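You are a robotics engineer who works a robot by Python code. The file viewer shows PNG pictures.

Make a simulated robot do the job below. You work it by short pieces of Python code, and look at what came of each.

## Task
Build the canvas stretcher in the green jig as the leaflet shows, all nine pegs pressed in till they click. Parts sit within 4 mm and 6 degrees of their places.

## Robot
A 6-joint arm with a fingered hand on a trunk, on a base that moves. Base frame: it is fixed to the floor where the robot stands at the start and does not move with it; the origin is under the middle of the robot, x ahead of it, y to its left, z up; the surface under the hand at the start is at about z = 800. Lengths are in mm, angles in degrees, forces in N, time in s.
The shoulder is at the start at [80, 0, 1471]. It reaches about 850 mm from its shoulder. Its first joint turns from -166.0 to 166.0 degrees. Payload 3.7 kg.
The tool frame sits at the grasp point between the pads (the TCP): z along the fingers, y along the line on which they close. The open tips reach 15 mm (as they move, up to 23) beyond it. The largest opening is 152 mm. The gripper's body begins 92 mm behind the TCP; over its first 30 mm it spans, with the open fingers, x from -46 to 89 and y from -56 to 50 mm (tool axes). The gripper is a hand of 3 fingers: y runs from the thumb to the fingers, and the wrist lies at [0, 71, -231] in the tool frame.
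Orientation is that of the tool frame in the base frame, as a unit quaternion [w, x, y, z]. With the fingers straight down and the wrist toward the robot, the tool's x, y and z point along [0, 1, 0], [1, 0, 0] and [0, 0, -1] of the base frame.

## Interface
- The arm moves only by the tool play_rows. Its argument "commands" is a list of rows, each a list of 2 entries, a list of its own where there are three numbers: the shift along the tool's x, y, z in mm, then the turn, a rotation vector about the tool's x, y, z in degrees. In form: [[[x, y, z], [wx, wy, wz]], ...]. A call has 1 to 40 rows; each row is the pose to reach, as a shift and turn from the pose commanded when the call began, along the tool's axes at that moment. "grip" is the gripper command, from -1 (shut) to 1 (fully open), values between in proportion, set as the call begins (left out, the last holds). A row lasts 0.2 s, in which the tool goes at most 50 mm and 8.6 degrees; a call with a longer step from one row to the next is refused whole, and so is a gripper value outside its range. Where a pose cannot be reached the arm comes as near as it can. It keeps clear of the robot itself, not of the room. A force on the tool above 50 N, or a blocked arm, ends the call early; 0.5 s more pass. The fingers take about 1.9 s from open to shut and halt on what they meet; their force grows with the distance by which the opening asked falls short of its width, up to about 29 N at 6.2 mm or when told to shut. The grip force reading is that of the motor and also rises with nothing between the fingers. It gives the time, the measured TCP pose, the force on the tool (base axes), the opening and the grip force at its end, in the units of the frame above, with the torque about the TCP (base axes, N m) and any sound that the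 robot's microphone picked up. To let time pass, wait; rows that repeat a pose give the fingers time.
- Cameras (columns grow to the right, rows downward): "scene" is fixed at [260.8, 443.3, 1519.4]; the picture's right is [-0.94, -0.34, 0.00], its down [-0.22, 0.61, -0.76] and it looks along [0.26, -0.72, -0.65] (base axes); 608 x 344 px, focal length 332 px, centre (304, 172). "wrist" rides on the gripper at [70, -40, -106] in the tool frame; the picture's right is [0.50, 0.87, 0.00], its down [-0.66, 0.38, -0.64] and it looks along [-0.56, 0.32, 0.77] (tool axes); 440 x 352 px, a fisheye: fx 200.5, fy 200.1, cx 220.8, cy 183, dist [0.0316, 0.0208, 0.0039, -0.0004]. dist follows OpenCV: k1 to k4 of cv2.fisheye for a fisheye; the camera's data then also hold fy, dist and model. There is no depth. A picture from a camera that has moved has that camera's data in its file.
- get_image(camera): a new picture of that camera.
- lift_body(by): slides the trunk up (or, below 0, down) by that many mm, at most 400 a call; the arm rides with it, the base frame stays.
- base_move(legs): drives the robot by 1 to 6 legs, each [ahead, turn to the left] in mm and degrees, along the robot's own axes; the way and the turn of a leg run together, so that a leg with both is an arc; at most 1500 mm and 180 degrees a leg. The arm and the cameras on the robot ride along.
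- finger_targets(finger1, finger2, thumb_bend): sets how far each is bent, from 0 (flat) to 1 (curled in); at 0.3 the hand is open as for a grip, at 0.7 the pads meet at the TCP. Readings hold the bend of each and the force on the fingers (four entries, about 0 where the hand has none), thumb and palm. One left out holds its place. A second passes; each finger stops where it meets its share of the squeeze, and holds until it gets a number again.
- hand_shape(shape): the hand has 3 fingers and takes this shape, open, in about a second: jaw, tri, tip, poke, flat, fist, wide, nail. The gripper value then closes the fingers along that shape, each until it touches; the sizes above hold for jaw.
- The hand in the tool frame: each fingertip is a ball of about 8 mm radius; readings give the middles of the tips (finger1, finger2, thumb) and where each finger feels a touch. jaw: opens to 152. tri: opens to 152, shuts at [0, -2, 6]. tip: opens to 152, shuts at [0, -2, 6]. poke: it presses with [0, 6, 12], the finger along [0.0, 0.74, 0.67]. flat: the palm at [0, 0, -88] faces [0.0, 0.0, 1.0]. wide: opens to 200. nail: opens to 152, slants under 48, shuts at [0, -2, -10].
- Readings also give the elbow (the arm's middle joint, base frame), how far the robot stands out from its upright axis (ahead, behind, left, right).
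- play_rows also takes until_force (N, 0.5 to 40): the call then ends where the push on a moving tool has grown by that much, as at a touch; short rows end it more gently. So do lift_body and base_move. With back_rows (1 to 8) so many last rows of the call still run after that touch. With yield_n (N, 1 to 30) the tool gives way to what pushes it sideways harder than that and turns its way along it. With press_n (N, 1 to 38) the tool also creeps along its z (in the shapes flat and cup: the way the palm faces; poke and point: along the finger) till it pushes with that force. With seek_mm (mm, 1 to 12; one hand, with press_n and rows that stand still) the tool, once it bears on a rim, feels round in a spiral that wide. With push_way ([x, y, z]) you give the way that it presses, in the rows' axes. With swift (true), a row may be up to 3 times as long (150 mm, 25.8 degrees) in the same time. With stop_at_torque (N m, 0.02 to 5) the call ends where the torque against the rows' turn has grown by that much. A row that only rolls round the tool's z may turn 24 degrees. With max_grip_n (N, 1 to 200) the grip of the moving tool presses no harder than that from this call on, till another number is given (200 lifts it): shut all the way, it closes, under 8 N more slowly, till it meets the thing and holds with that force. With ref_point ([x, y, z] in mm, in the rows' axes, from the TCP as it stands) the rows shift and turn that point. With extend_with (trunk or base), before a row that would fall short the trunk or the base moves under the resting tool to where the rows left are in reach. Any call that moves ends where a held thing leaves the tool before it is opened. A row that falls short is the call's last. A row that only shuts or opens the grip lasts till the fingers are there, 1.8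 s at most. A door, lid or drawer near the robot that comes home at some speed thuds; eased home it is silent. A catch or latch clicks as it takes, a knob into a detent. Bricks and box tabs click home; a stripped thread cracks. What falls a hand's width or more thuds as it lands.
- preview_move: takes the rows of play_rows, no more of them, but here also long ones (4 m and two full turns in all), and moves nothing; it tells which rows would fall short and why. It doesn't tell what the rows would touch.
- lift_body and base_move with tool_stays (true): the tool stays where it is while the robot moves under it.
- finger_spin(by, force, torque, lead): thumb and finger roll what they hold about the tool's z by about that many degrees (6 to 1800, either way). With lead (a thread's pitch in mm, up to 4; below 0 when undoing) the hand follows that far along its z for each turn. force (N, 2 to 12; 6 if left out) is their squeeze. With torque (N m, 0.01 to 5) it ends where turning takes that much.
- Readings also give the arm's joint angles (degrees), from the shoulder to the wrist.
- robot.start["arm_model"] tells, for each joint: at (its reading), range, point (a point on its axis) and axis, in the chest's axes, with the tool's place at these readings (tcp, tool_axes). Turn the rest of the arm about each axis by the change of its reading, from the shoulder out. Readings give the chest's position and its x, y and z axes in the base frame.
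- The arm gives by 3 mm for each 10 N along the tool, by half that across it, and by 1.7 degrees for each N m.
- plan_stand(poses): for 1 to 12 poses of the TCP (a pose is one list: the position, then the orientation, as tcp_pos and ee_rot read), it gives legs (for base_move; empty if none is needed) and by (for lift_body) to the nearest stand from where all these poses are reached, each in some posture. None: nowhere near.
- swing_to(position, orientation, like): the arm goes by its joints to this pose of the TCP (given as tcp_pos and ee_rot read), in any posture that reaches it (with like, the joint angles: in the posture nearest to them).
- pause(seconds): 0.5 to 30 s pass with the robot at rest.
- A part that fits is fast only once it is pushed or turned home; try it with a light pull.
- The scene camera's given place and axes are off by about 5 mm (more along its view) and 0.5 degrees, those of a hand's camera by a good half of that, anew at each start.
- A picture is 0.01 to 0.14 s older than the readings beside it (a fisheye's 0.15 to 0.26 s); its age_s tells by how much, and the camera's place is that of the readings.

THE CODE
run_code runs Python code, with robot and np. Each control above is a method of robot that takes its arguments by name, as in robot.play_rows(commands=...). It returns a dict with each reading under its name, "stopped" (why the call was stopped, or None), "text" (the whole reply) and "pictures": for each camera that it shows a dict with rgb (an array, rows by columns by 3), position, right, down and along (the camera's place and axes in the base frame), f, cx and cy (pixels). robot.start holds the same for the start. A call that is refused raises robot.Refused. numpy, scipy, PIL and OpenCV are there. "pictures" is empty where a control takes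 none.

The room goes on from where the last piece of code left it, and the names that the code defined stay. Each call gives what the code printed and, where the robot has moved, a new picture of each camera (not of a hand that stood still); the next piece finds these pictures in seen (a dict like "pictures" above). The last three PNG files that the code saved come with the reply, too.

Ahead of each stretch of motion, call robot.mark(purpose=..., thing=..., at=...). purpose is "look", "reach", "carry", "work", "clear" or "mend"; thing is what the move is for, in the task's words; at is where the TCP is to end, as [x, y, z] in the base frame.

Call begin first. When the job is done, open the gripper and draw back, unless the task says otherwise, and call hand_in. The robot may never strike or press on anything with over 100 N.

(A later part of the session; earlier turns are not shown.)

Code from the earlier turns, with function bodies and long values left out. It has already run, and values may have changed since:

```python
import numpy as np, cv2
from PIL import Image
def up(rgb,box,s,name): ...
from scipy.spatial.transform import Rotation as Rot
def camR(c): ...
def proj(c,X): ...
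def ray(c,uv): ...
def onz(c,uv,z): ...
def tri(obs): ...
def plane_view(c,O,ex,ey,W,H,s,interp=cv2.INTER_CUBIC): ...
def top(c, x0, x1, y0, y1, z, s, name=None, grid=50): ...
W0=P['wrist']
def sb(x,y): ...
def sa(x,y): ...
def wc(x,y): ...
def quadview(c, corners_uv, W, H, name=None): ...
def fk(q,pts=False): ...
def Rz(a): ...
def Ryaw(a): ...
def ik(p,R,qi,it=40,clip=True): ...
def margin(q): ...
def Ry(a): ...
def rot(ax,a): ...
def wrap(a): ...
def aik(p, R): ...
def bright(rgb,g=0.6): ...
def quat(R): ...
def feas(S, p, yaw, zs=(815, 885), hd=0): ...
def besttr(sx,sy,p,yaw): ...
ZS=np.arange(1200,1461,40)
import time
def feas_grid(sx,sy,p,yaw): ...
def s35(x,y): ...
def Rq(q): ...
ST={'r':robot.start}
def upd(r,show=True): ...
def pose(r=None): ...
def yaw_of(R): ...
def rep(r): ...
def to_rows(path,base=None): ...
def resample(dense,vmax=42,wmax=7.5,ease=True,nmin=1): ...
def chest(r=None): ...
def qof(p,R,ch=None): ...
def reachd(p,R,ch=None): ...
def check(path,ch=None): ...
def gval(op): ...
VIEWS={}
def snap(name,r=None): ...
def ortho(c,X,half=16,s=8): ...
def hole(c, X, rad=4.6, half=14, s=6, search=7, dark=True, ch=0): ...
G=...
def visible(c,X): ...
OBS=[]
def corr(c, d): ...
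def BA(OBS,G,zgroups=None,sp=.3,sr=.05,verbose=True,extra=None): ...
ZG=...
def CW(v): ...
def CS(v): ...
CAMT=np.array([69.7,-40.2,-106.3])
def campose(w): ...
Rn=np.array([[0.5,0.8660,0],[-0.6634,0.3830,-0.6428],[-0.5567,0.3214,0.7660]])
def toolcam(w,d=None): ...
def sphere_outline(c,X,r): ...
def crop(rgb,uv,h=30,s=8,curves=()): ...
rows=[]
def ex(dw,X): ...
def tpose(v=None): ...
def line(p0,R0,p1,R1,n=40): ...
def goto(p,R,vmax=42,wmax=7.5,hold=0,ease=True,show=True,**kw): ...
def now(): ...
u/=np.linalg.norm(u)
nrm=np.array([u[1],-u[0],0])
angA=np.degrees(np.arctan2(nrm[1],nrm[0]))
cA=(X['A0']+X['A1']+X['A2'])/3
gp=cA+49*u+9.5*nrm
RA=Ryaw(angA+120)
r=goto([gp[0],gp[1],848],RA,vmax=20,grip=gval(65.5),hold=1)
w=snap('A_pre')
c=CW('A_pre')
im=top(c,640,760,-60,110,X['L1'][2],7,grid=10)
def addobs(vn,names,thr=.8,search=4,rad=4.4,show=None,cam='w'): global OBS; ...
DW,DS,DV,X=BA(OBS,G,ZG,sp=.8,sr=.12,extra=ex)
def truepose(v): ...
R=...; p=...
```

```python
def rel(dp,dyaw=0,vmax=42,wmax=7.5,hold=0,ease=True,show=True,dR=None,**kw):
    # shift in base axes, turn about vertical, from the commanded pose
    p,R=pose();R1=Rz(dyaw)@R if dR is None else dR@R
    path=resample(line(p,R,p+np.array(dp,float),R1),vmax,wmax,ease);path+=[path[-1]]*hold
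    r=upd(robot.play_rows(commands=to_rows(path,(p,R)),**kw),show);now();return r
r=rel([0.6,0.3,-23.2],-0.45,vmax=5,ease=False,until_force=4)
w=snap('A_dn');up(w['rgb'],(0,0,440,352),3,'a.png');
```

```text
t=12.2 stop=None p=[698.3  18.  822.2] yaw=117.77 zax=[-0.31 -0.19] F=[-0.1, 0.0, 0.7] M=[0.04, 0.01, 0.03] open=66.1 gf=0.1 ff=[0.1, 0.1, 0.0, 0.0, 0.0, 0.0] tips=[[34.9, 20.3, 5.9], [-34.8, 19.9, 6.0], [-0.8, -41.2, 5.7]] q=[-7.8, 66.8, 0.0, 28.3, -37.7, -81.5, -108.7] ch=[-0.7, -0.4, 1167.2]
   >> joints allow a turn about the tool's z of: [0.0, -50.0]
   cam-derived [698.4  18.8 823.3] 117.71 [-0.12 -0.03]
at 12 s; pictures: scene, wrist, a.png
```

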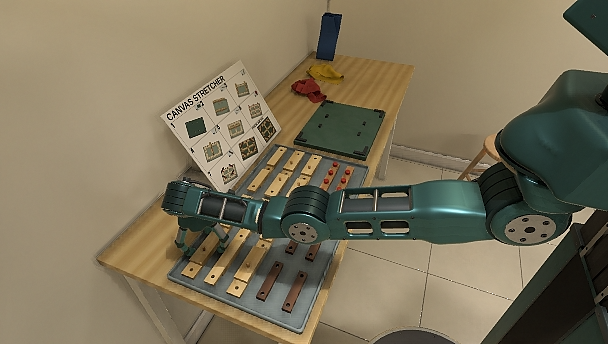

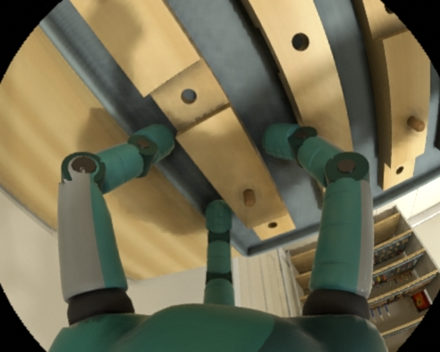

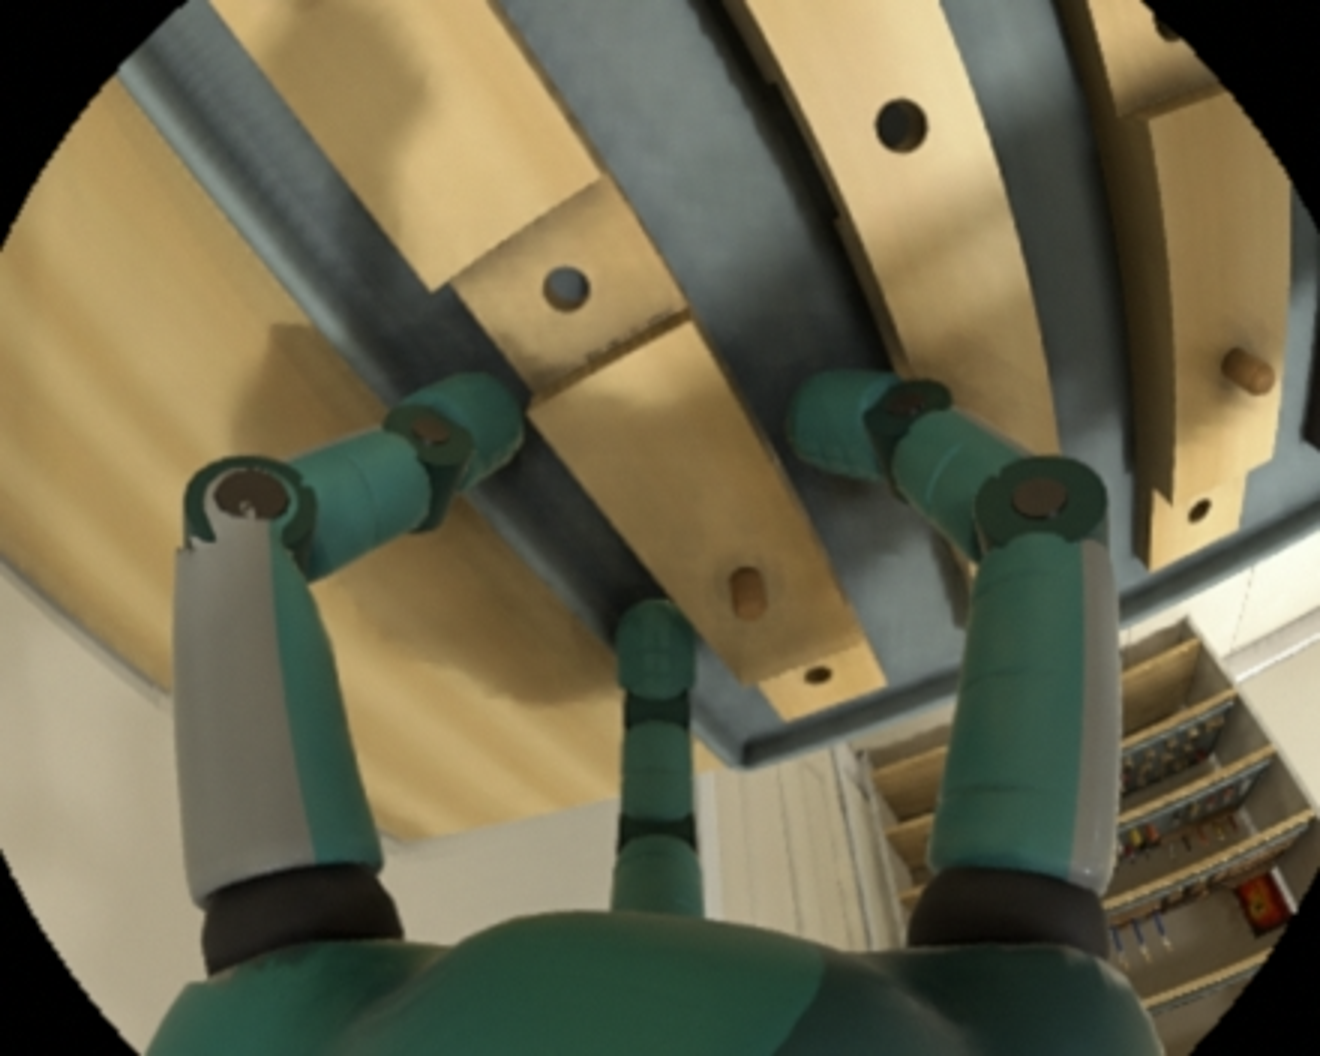

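```python
print(VIEWS['A_pre']['w']['age_s'],VIEWS['A_dn']['w']['age_s'])
g=robot.get_image(camera='wrist');print(g['text'],g['taken'])
w=snap('A_dn2')
rows=[]
for v in ('A_pre','A_dn','A_dn2'):
    w=VIEWS[v]['w'];row=[]
    for t in VIEWS[v]['r']['fingertips']:
        t=np.array(t);c1=toolcam(w)
        row.append(crop(bright(w['rgb']),proj(c1,t),24,7,[(sphere_outline(c1,t,8),(255,0,0))]))
    rows.append(np.hstack(row))
Image.fromarray(np.vstack(rows)).save('a.png')
for v in ('A_pre','A_dn','A_dn2'):print(VIEWS[v]['w']['position'],VIEWS[v]['r']['bend'])
print(ST['r']['text'])
```

```text
0.25 0.24
taken 
[655.7 -51.6 953.6] [0.53, 0.53, 0.52]
[655.6 -49.1 929.7] [0.53, 0.53, 0.52]
[655.6 -49.1 929.7] [0.53, 0.53, 0.52]
time: 12.2
tcp_pos: [698.3, 18.0, 822.2]
ee_rot: [-0.003, -0.24, 0.971, -0.001]
contact_force: [-0.1, 0.0, 0.7]
moment: [0.04, 0.01, 0.03]
opening: 66.1
finger_force: 0.1
shape: jaw
bend: [0.53, 0.53, 0.52]
finger forces: [0.1, 0.1, 0.0, 0.0, 0.0, 0.0]
fingertips: [[34.9, 20.3, 5.9], [-34.8, 19.9, 6.0], [-0.8, -41.2, 5.7]]
joint angles: [-7.8, 66.8, 0.0, 28.3, -37.7, -81.5, -108.7]
elbow: [401.4, 44.7, 1065.8]
joints allow a turn about the tool's z of: [0.0, -50.0]
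trunk travel left (down, up): [-526.0, 314.0]
robot x, y, heading: [1.2, -0.6, 0.1]
stands out: [749.0, 268.0, 304.0, 304.0]
chest position: [-0.7, -0.4, 1167.2]
chest axes: [[1.0, 0.0, -0.0001], [0.0, 1.0, 0.0], [0.0001, 0.0, 1.0]]
at 12 s; pictures: a.png
```

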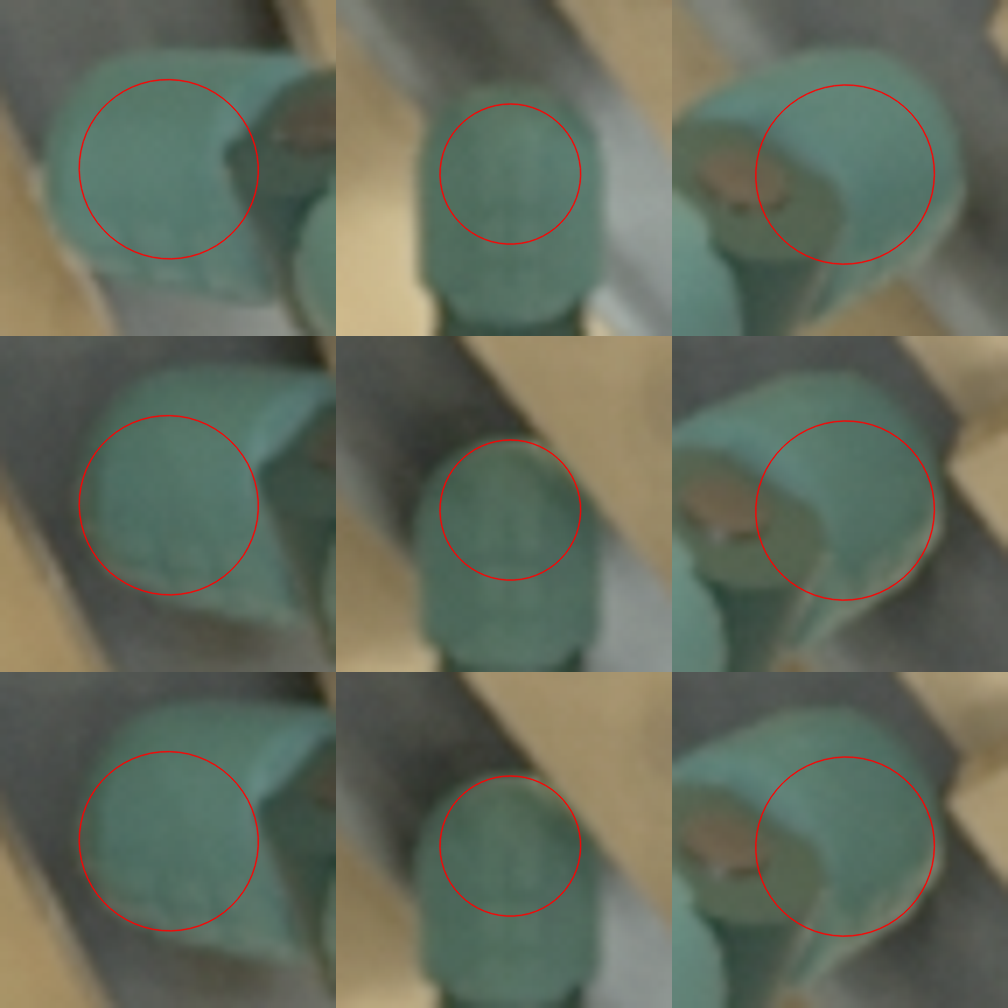

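```python
_snap=snap
def snap(name):
    time.sleep(0.45);return _snap(name)
Z=[[0,0,0],[0,0,0]]
r=upd(robot.play_rows(commands=[Z,Z,Z],grip=-1,max_grip_n=18));now()
w=snap('A_grip');up(w['rgb'],(0,0,440,352),3,'a.png');
addobs('A_dn2',['A0','A1','L1','B0'],show='b.png');addobs('A_grip',['A0','A1','L1','B0'])
```

```text
t=13.8 stop=None p=[698.2  17.8 822. ] yaw=117.77 zax=[-0.33 -0.08] F=[0.2, 0.8, 0.1] M=[-0.01, -0.01, -0.01] open=43.1 gf=17.9 ff=[21.8, 12.6, 0.1, 0.0, 9.0, 0.1] tips=[[30.6, 18.1, 6.9], [-16.3, 10.7, 2.5], [0.0, -21.0, 2.7]] q=[-7.8, 66.7, 0.0, 28.3, -37.7, -81.5, -108.7] ch=[-0.7, -0.4, 1167.2]
   >> mean force: [0.13, -0.08, 0.1]
   >> touch: [[27.2, 15.5, 6.9], [-12.7, 12.9, 7.1], [5.5, -19.0, 3.1]]
   >> joints allow a turn about the tool's z of: [0.0, -50.0]
   cam-derived [698.3  18.7 823.1] 117.7 [-0.14  0.01]
A0 [-1.01 -1.46] 0.96 | A1 [-0.84  0.71] 0.98 | L1 [0.17 0.65] 0.99 | B0 [ 1.04 -1.66] 0.97 | 
A0 [-8.1   2.22] 0.72 | A1 [-1.44  1.03] 0.98 | L1 [-0.46  0.86] 0.99 | B0 [-0.53  0.65] 0.98 |
at 14 s; pictures: scene, wrist, a.png, b.png
```

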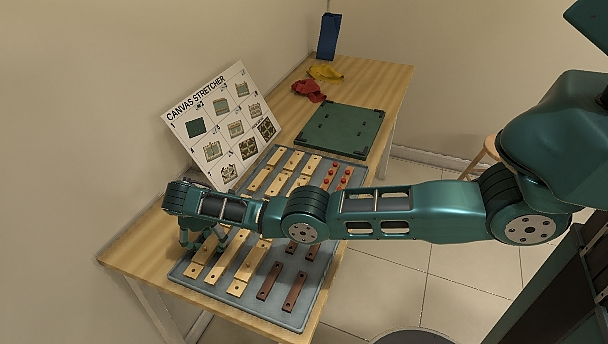

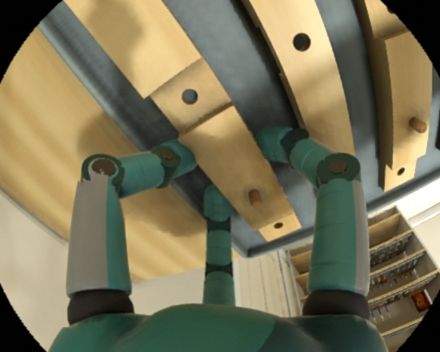

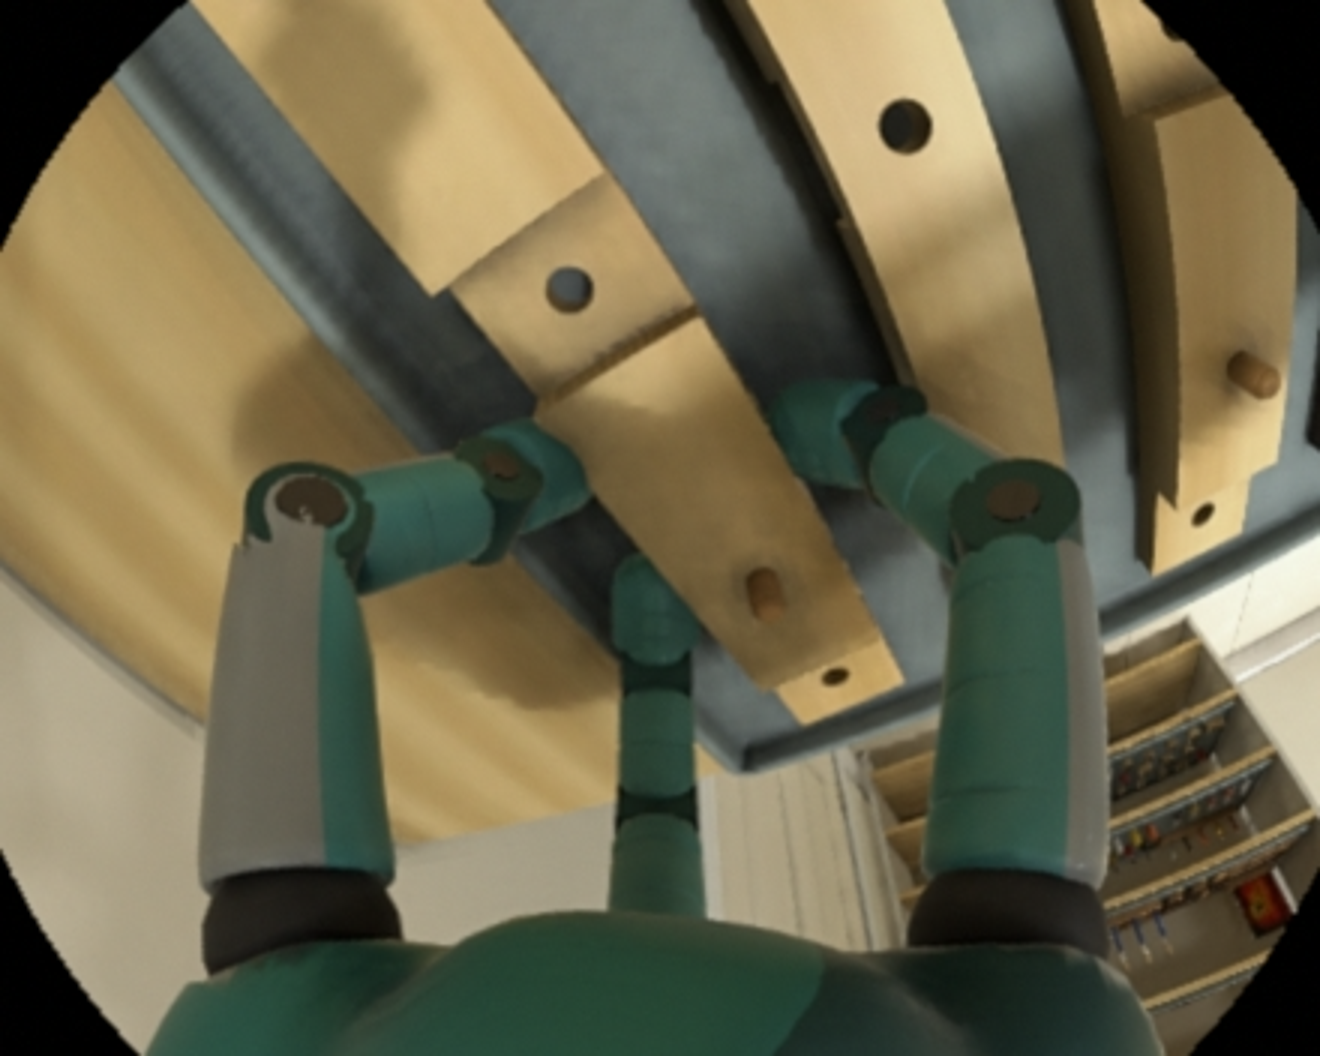

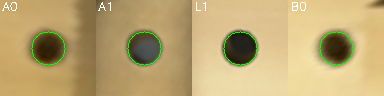

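```python
OBS=[o for o in OBS if o[0] not in('A_grip',)]
robot.mark(purpose='carry',thing='first long bar',at=[405,-612,835])
r=rel([0,0,30],vmax=10,hold=1)
w=snap('A_up');up(w['rgb'],(0,0,440,352),3,'a.png');
up(VIEWS['A_up']['s']['rgb'],(150,170,290,310),8,'b.png');
```

```text
t=15.3 stop=None p=[698.2  17.  853.6] yaw=117.77 zax=[-0.22 -0.05] F=[-0.7, -0.3, -0.3] M=[0.01, 0.01, 0.03] open=43.3 gf=18.0 ff=[21.8, 13.2, 0.0, 0.0, 8.6, 0.1] tips=[[30.6, 18.1, 6.9], [-16.3, 10.7, 2.5], [0.0, -21.0, 2.7]] q=[-7.7, 66.7, 0.0, 35.2, -37.2, -86.8, -112.9] ch=[-0.6, -0.4, 1167.2]
   >> touch: [[27.0, 15.8, 5.8], [-11.9, 13.0, 9.0], [5.1, -19.0, 2.7]]
   >> joints allow a turn about the tool's z of: [10.0, -50.0]
   cam-derived [698.9  17.7 853.9] 117.74 [-0.06  0.15]
at 15 s; pictures: scene, wrist, a.png, b.png
```

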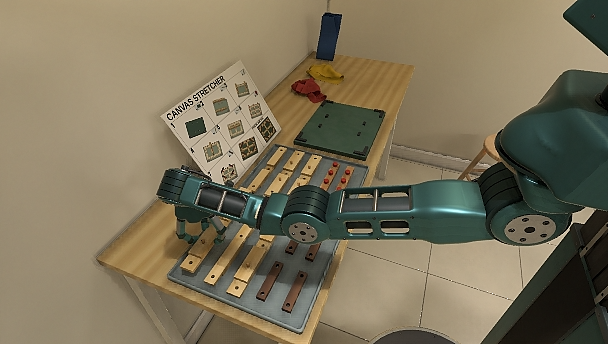

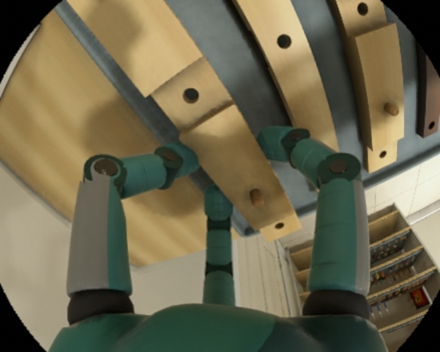

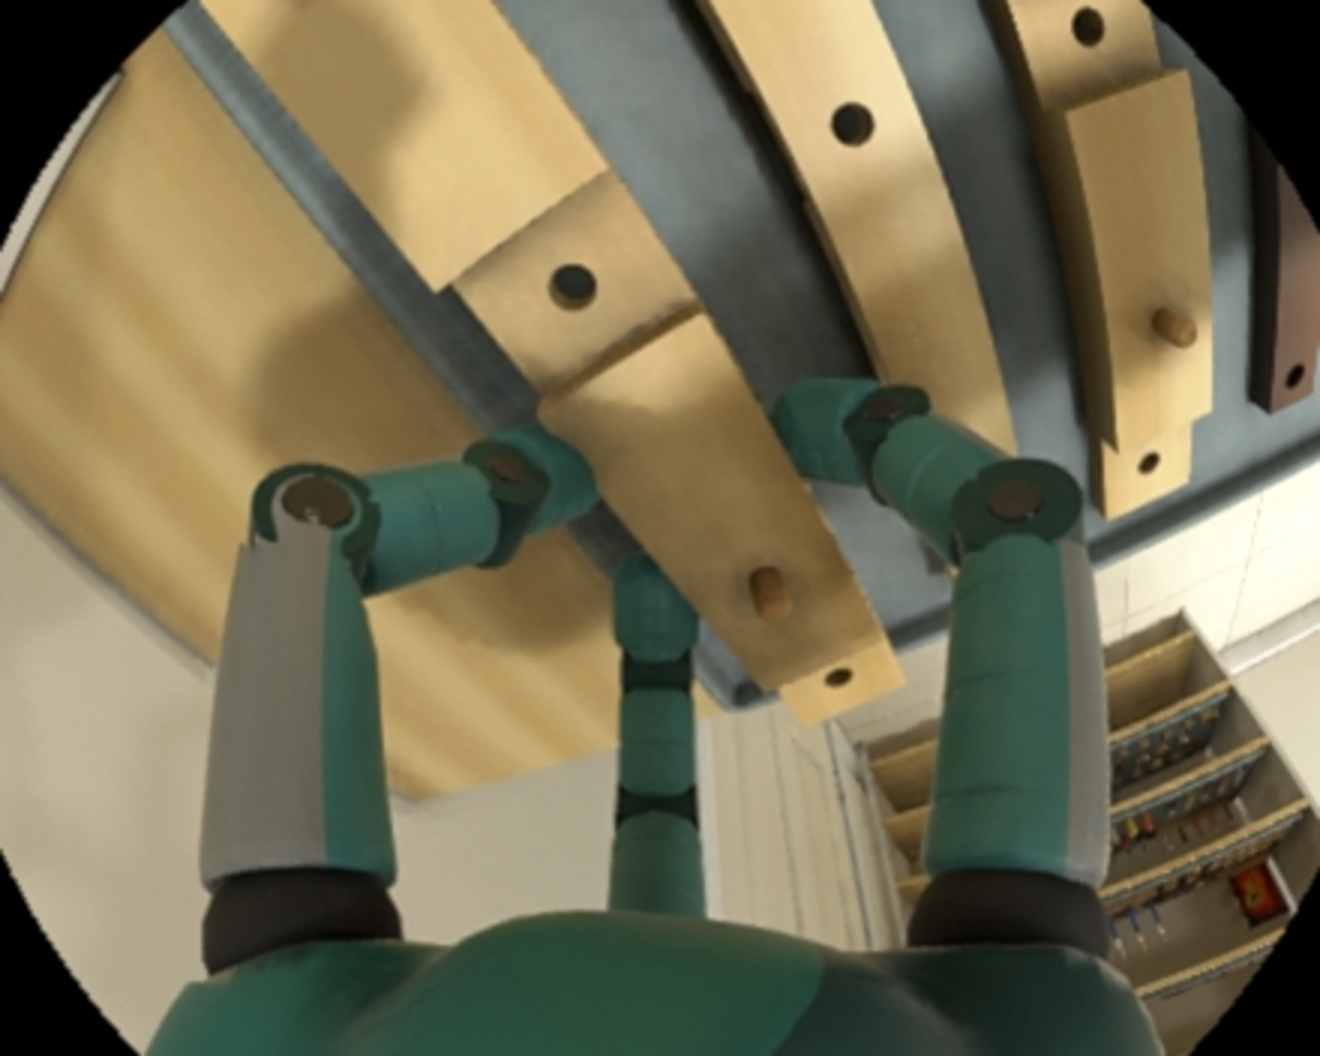

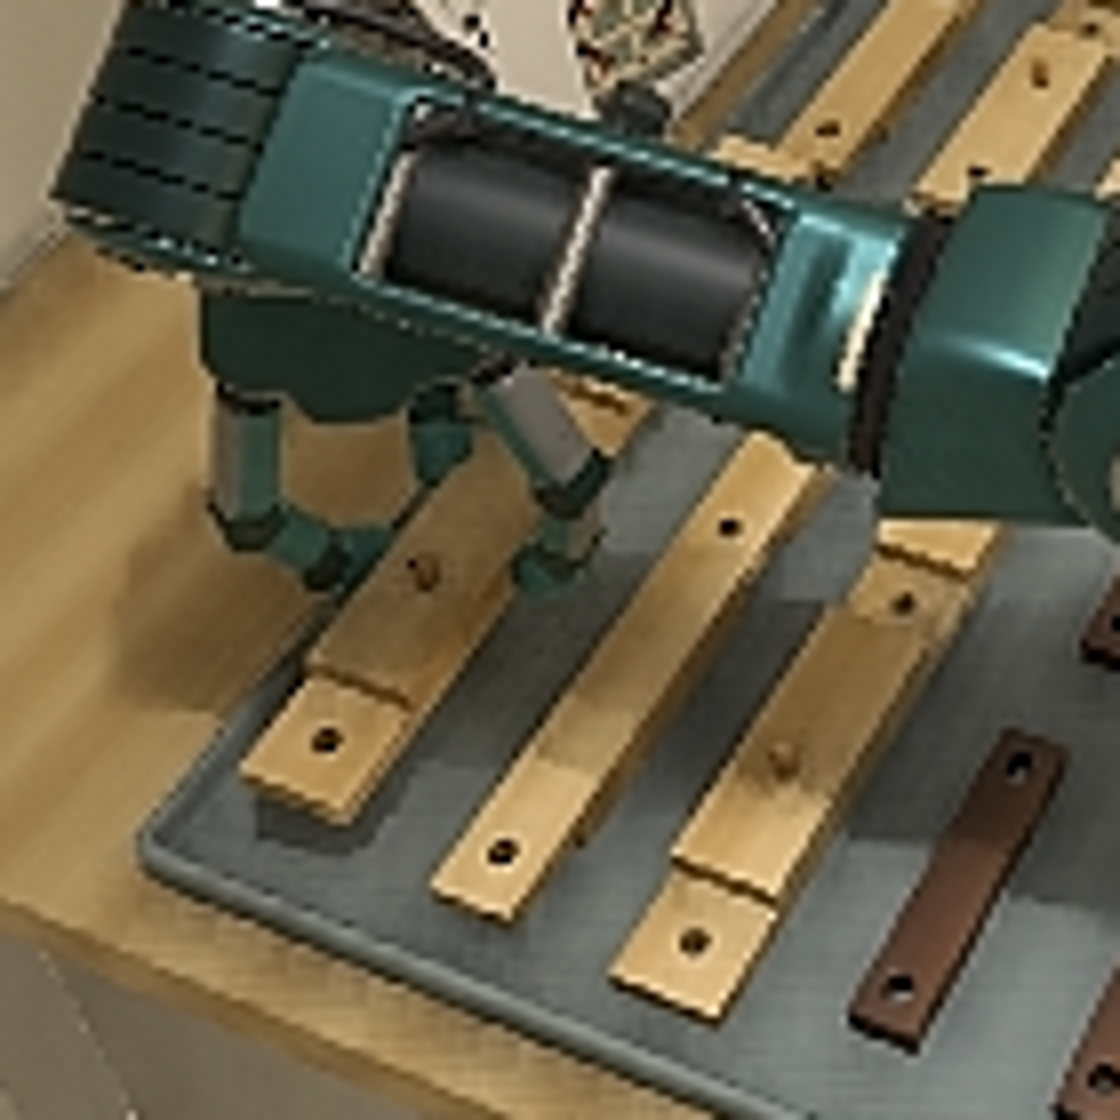

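```python
a=top(CW('start'),340,680,-880,-460,820,3,grid=20);Image.fromarray(a).save('a.png')
def fg(sx,sy,p,yaw,z0,z1):
    out=[]
    for sz in ZS:
        m,fam=feas(np.array([sx,sy,sz]),p,yaw,zs=(z0,z1));out.append(m if fam<0 else -50)
    return np.array(out)
ZS=np.arange(1200,1461,20)
JC=np.array([508,-662.])
TK={'A':(None,JC+[-96,53],[0]),'B':([565,-91],JC+[108,-69],[0]),'s1':([555,-313],JC+[-5,-131],[-90]),'s2':([620,-316],JC+[5,131],[-90]),'sc':([684,-318],JC,[-90]),'lc':([628,-74],JC+[5,-45],[0]),
'b1':([498,59],JC+[75,100],[45,-135]),'b2':([431,65],JC+[-72,106],[-45,135]),'b3':([484,-83],JC+[-80,-100],[45,-135]),'b4':([428,-80],JC+[70,-106],[-45,135])}
def ev(sx,sy,verbose=False):
    tot=[]
    for k,(a,b,ds) in TK.items():
        best=(-99,)
        for y in (58,118,178):
            if a is None and y!=118: continue
            ga=fg(sx,sy,a,y,824,870) if a is not None else np.full(len(ZS),99)
            for d in ds:
                gb=fg(sx,sy,b,y+d,840,880);m=min(ga.max(),gb.max())
                if m>best[0]: best=(m,y,wrap(y+d),ga,gb)
        tot.append(best[0])
        if verbose: print(k,best[1:3],'\n ',' '.join('%4d'%v for v in best[3]),'\n ',' '.join('%4d'%v for v in best[4]))
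    return tot
for sx in (130,160,190):
    for sy in (-380,-410,-440): print(sx,sy,np.round(ev(sx,sy)))
```

```text
130 -380 [ 12.   9.   9.   7.   5. -50.   3.  10.  18.  10.]
130 -410 [  9.   6.  14.  12.   8. -50.   4.   7.  18.   6.]
130 -440 [  7.   4.  20.  16.  12. -50.   1.   6.  19.   8.]
160 -380 [ 7. 10. 10.  8.  8.  6.  6.  5. 20. 10.]
160 -410 [  4.   8.  16.  13.  10. -50.   6.   2.  21.   6.]
160 -440 [  2.   6.  19.  19.  14. -50.   4.   1.  22.   6.]
190 -380 [ 3. 12. 11.  8.  9.  8.  9.  0. 23.  8.]
190 -410 [ 0.  7. 12. 14. 11.  6.  6. -2. 23.  6.]
190 -440 [ -2.   6.  15.  15.  15. -50.   7.  -4.  23.   5.]
at 15 s; pictures: a.png
```

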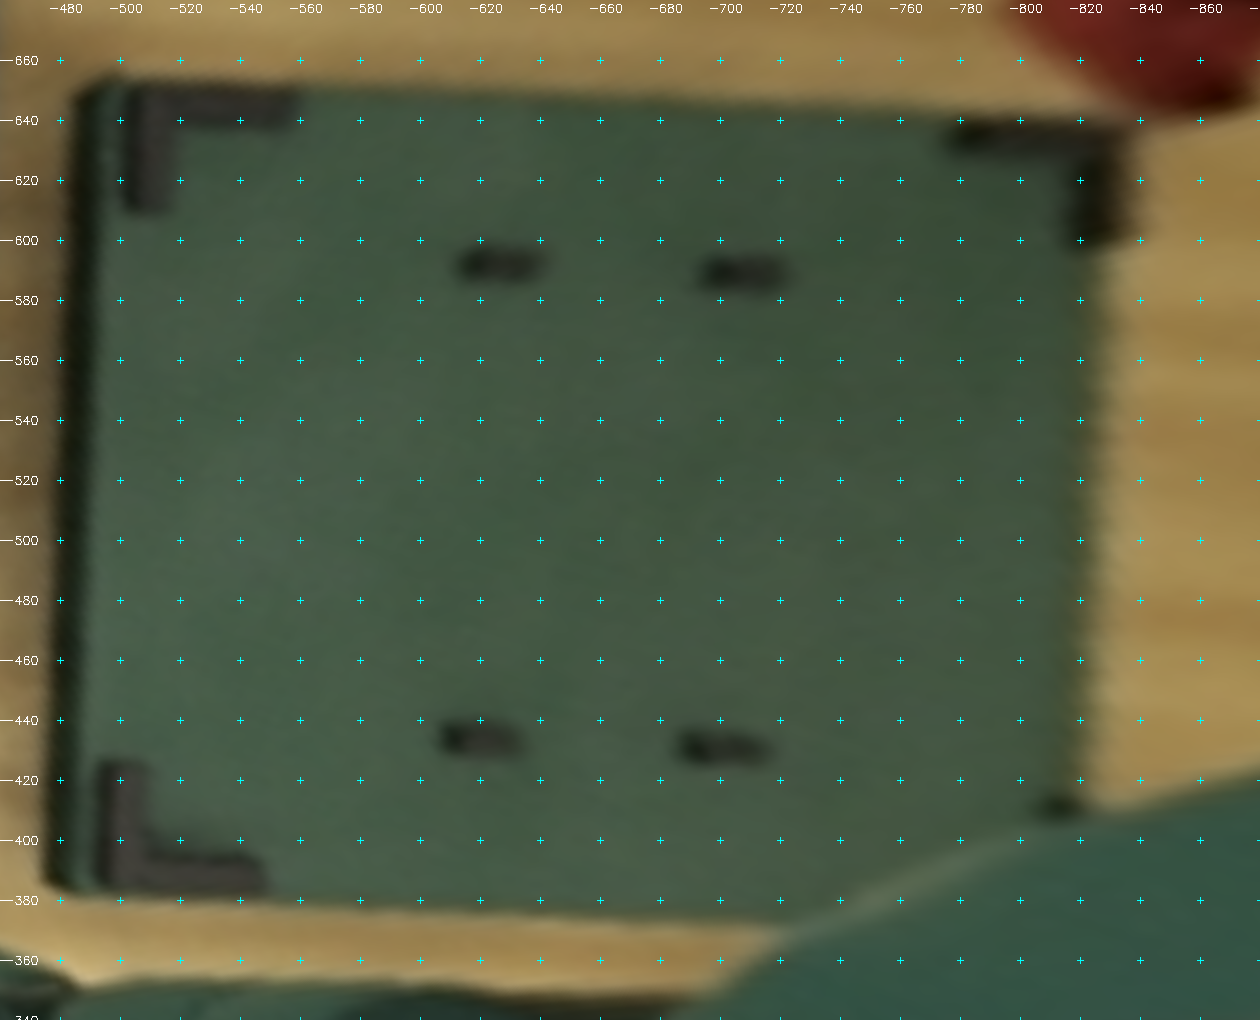

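```python
JC=np.array([511,-657.])
TK={'A':(None,JC+[-96,53],[0]),'B':([565,-91],JC+[108,-69],[0]),'s1':([555,-313],JC+[-5,-131],[-90]),'s2':([620,-316],JC+[5,131],[-90]),'sc':([684,-318],JC,[-90]),'lc':([628,-78],JC+[5,-49],[0]),
'b1':([498,59],JC+[75,100],[45,-135]),'b2':([431,65],JC+[-72,106],[-45,135]),'b3':([484,-83],JC+[-80,-100],[45,-135]),'b4':([428,-80],JC+[70,-106],[-45,135])}
print(' ',' '.join('%4d'%z for z in ZS));print(np.round(ev(165,-385,True)))
```

```text
1200 1220 1240 1260 1280 1300 1320 1340 1360 1380 1400 1420 1440 1460
A (118, 118) 
    99   99   99   99   99   99   99   99   99   99   99   99   99   99 
   -10   -8   -6   -4   -2    0    3    6    5    5    4    4    4    4
B (118, 118) 
    -9   -7   -4   -2    0    2    5    9    7    0  -50  -50  -50  -50 
    15   15   16   17   19   20   21   22   16    9    2  -50  -50  -50
s1 (178, 88) 
     0    1    1    2    3    4    4    5    6    7    7    8    9   10 
    15   18   21   24   27   30   33   37   32   25   17    9    1  -50
s2 (178, 88) 
     0    0    1    1    2    2    3    3    4    5    5    6    7    8 
   -10   -8   -5   -2    0    2    5    9   12   15   18   20   20   20
sc (178, 88) 
     0    0    0    1    1    2    2    3    3    4    5    6    7  -50 
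     1    3    6    9   12   15   18   22   25   27   28   27   28   28
lc (118, 118) 
     2    4    7    2  -50  -50  -50  -50  -50  -50  -50  -50  -50  -50 
     6    7    8    9   10   11   12   13   14   15   16   18   19   21
b1 (178, 43) 
    17   19   22   25   28   22   16   10    3  -50  -50  -50  -50  -50 
   -22  -21  -19  -16  -14  -11   -9   -6   -2    0    4    4  -50  -50
b2 (178, 133) 
    10   12   15   17   20   23   26   24   18   10    3  -50  -50  -50 
   -13  -11   -9   -7   -4   -2    0    3    3    2    2    2    2    2
b3 (178, 43) 
     4    7   11   14   17   20   24   26   26   26   26   26   26   26 
    -7   -5   -3   -1    1    3    6    9   12   15   18   22   14    6
b4 (118, 73) 
   -25  -23  -21  -19  -17  -14  -11   -9   -6   -2    0    3    7    8 
    14   16   18   21   21   16   10    4  -50  -50  -50  -50  -50  -50
[ 6.  9. 11.  9.  7.  7.  4.  4. 22.  9.]
at 15 s; pictures: none, as the robot has not moved
```

```python
r=upd(robot.lift_body(by=188));now()
p,R=pose()
pT=np.array([392.,-112,915]);RT=Ryaw(135)
print(qof(pT,RT),qof(pT-[0,0,75],RT))
def bez(P,R0,R1,n=80,r0=0.,r1=1.):
    P=np.array(P,float);rv=Rot.from_matrix(R0.T@R1).as_rotvec();out=[]
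    for t in np.linspace(0,1,n):
        Q=P.copy()
        while len(Q)>1:Q=Q[:-1]*(1-t)+Q[1:]*t
        s=np.clip((t-r0)/(r1-r0),0,1);s=s*s*(3-2*s)
        out.append((Q[0],R0@Rot.from_rotvec(rv*s).as_matrix()))
    return out
path=resample(line(p,R,pT,RT),vmax=36);check(path)
print(robot.preview_move(commands=to_rows(path))['text'])
```

```text
t=18.1 stop=None p=[ 698.5   17.2 1040. ] yaw=117.77 zax=[-0.22 -0.05] F=[-0.2, 0.0, -1.0] M=[0.04, 0.0, 0.03] open=43.3 gf=18.3 ff=[21.7, 13.2, 0.0, 0.1, 8.6, 0.0] tips=[[30.6, 18.1, 6.9], [-16.3, 10.7, 2.5], [0.0, -21.0, 2.7]] q=[-7.7, 66.8, 0.0, 35.3, -37.2, -87.0, -113.0] ch=[1.2, 0.0, 1353.8]
   >> touch: [[27.0, 16.0, 5.8], [-12.1, 12.4, 8.3], [5.1, -19.6, 3.5]]
   cam-derived [ 699.    18.1 1041.6] 117.65 [-0.23  0.05]
[  13.38001969    0.81541984    0.          126.94255673  -19.70731234
  -92.06110382 -155.47103512] [  13.37890761   -4.00973789    0.          114.7014477   -20.32268896
  -76.0118232  -149.61626909]
rows 12 min joint margin 14.1 max reach 586.0
every row is in reach
fingertips at the last pose, as now bent (base frame): [[356.0, -120.0, 909.0], [396.0, -92.0, 913.0], [406.0, -126.0, 914.0]]
at 18 s; pictures: scene, wrist
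```

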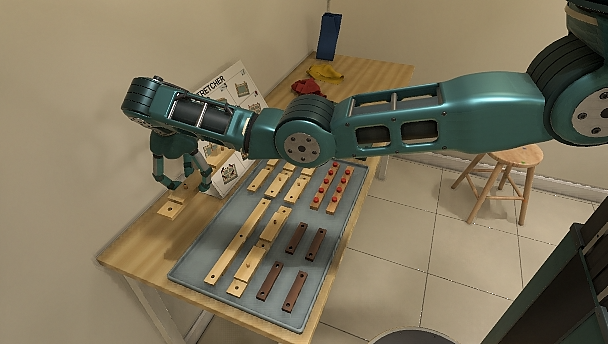

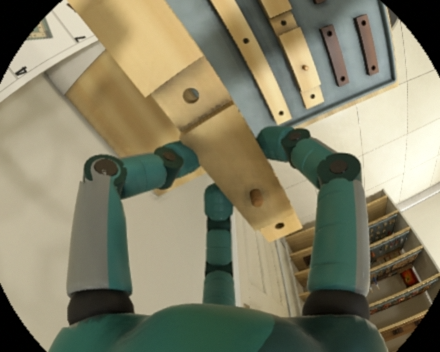

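```python
snap('A_top')
r=upd(robot.play_rows(commands=to_rows(path)));now()
snap('A_in')
if r['stopped'] is None and r['finger_force']>12:
    r=upd(robot.base_move(legs=[[0,-76.9],[374.3,0],[0,56.9]]));now();print(r['robot x, y, heading'],r['chest axes'])
w=snap('J1');up(w['rgb'],(0,0,440,352),3,'a.png');
```

```text
t=20.9 stop=None p=[ 391.2 -110.2  914.8] yaw=134.56 zax=[0.06 0.15] F=[-1.2, 0.0, -0.3] M=[0.05, -0.01, 0.02] open=42.9 gf=17.7 ff=[21.6, 13.2, 0.0, 0.0, 8.4, 0.0] tips=[[30.6, 18.1, 6.9], [-16.3, 10.7, 2.5], [0.0, -21.0, 2.7]] q=[13.1, 0.8, 0.0, 127.2, -19.9, -92.6, -155.0] ch=[0.7, -0.1, 1353.8]
   >> touch: [[27.5, 16.2, 6.5], [-12.7, 12.5, 8.0], [5.2, -18.6, 2.4]]
   >> joints allow a turn about the tool's z of: [50.0, -10.0]
   cam-derived [ 390.8 -109.9  917.2] 134.62 [0.05 0.22]
t=29.2 stop=None p=[ 414.  -592.5  915.5] yaw=115.65 zax=[ 0.05 -0.22] F=[0.0, 0.6, -0.6] M=[0.06, -0.01, 0.0] open=42.4 gf=18.1 ff=[20.3, 12.9, 0.0, 0.1, 7.3, 0.0] tips=[[30.6, 18.1, 6.9], [-16.3, 10.7, 2.5], [0.0, -21.0, 2.7]] q=[12.9, 0.7, 0.0, 127.4, -20.1, -92.4, -155.4] ch=[83.4, -357.8, 1354.3]
   >> touch: [[26.9, 15.4, 5.1], [-11.9, 11.7, 7.5], [4.0, -18.9, 3.3]]
   cam-derived [ 416.7 -591.6  917.5] 115.58 [ 0.03 -0.21]
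[81.4, -355.3, -19.6] [[0.9426, -0.3338, -0.0001], [0.3338, 0.9426, 0.0002], [0.0, -0.0002, 1.0]]
at 29 s; pictures: scene, wrist, a.png
```

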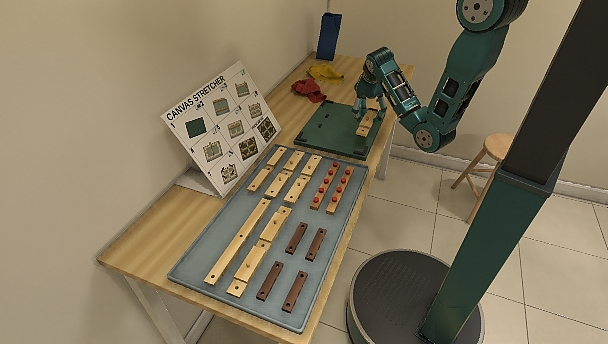

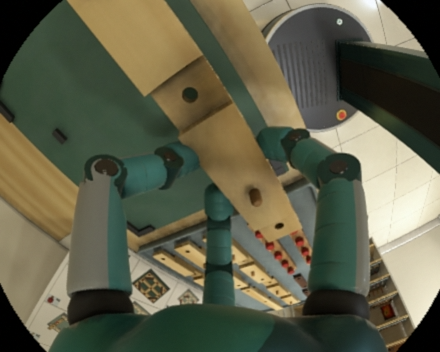

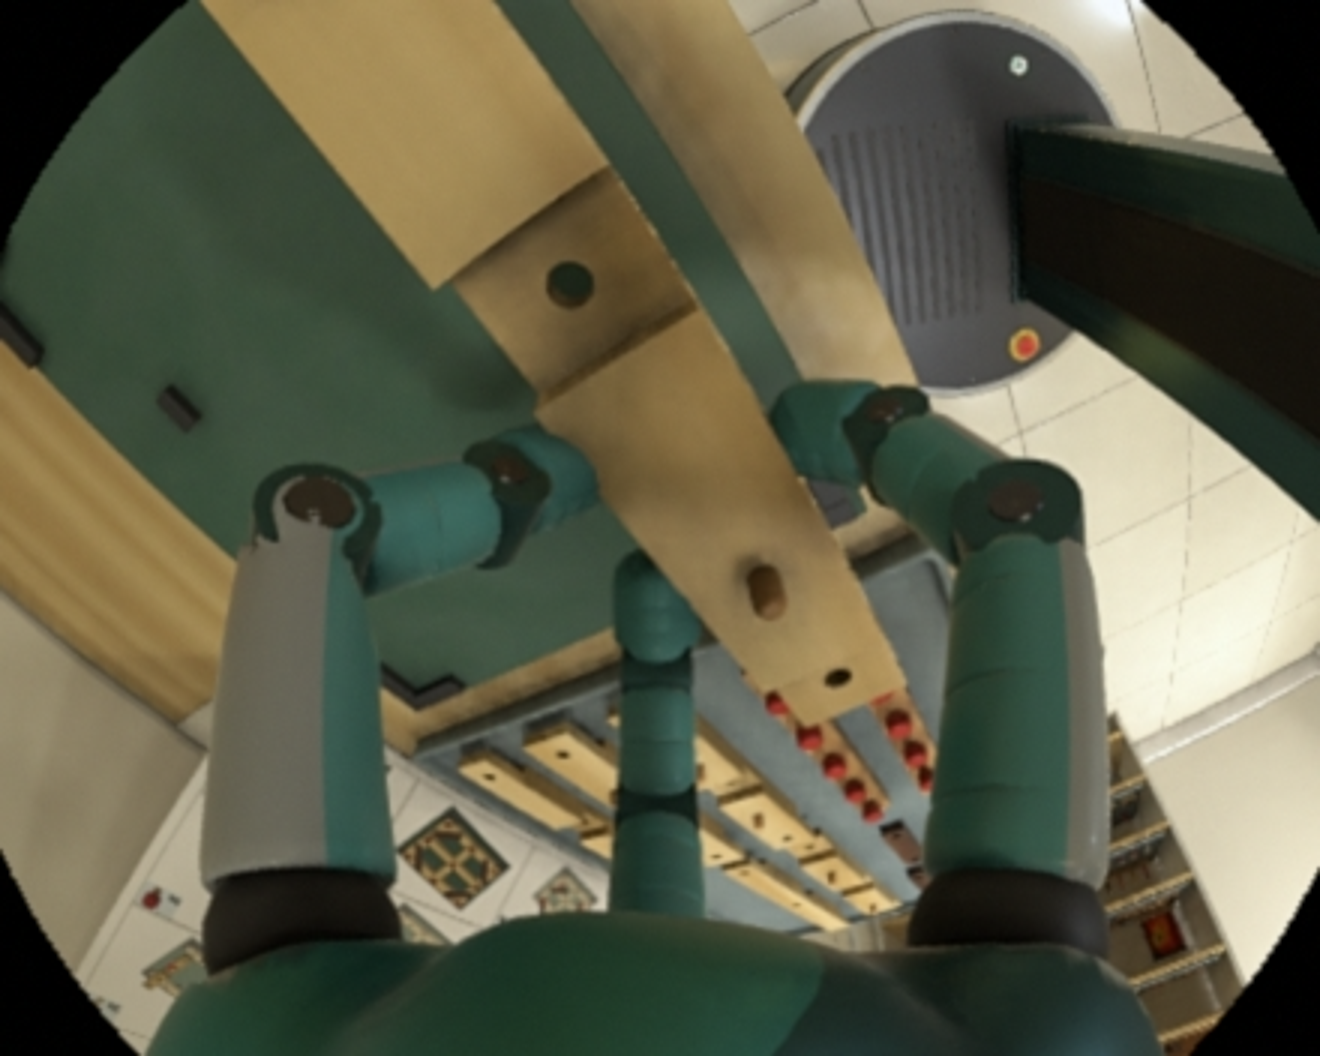

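```python
def gam(im,g=.6): return (255*(im/255.)**g).astype(np.uint8)
Image.fromarray(gam(top(CW('J1'),340,680,-860,-460,822,3,grid=20))).save('a.png')
up(gam(VIEWS['A_top']['s']['rgb']),(285,90,395,170),12,'b.png')
up(gam(VIEWS['A_lo']['s']['rgb']),(285,90,395,170),12,'b.png')
w=VIEWS['J1']['w']['rgb']
Image.fromarray(np.hstack([crop(gam(w),u,22,10) for u in [(60,136),(141,229),(280,168)]])).save('c.png')
```

```text
at 29 s; pictures: a.png, b.png, c.png
```

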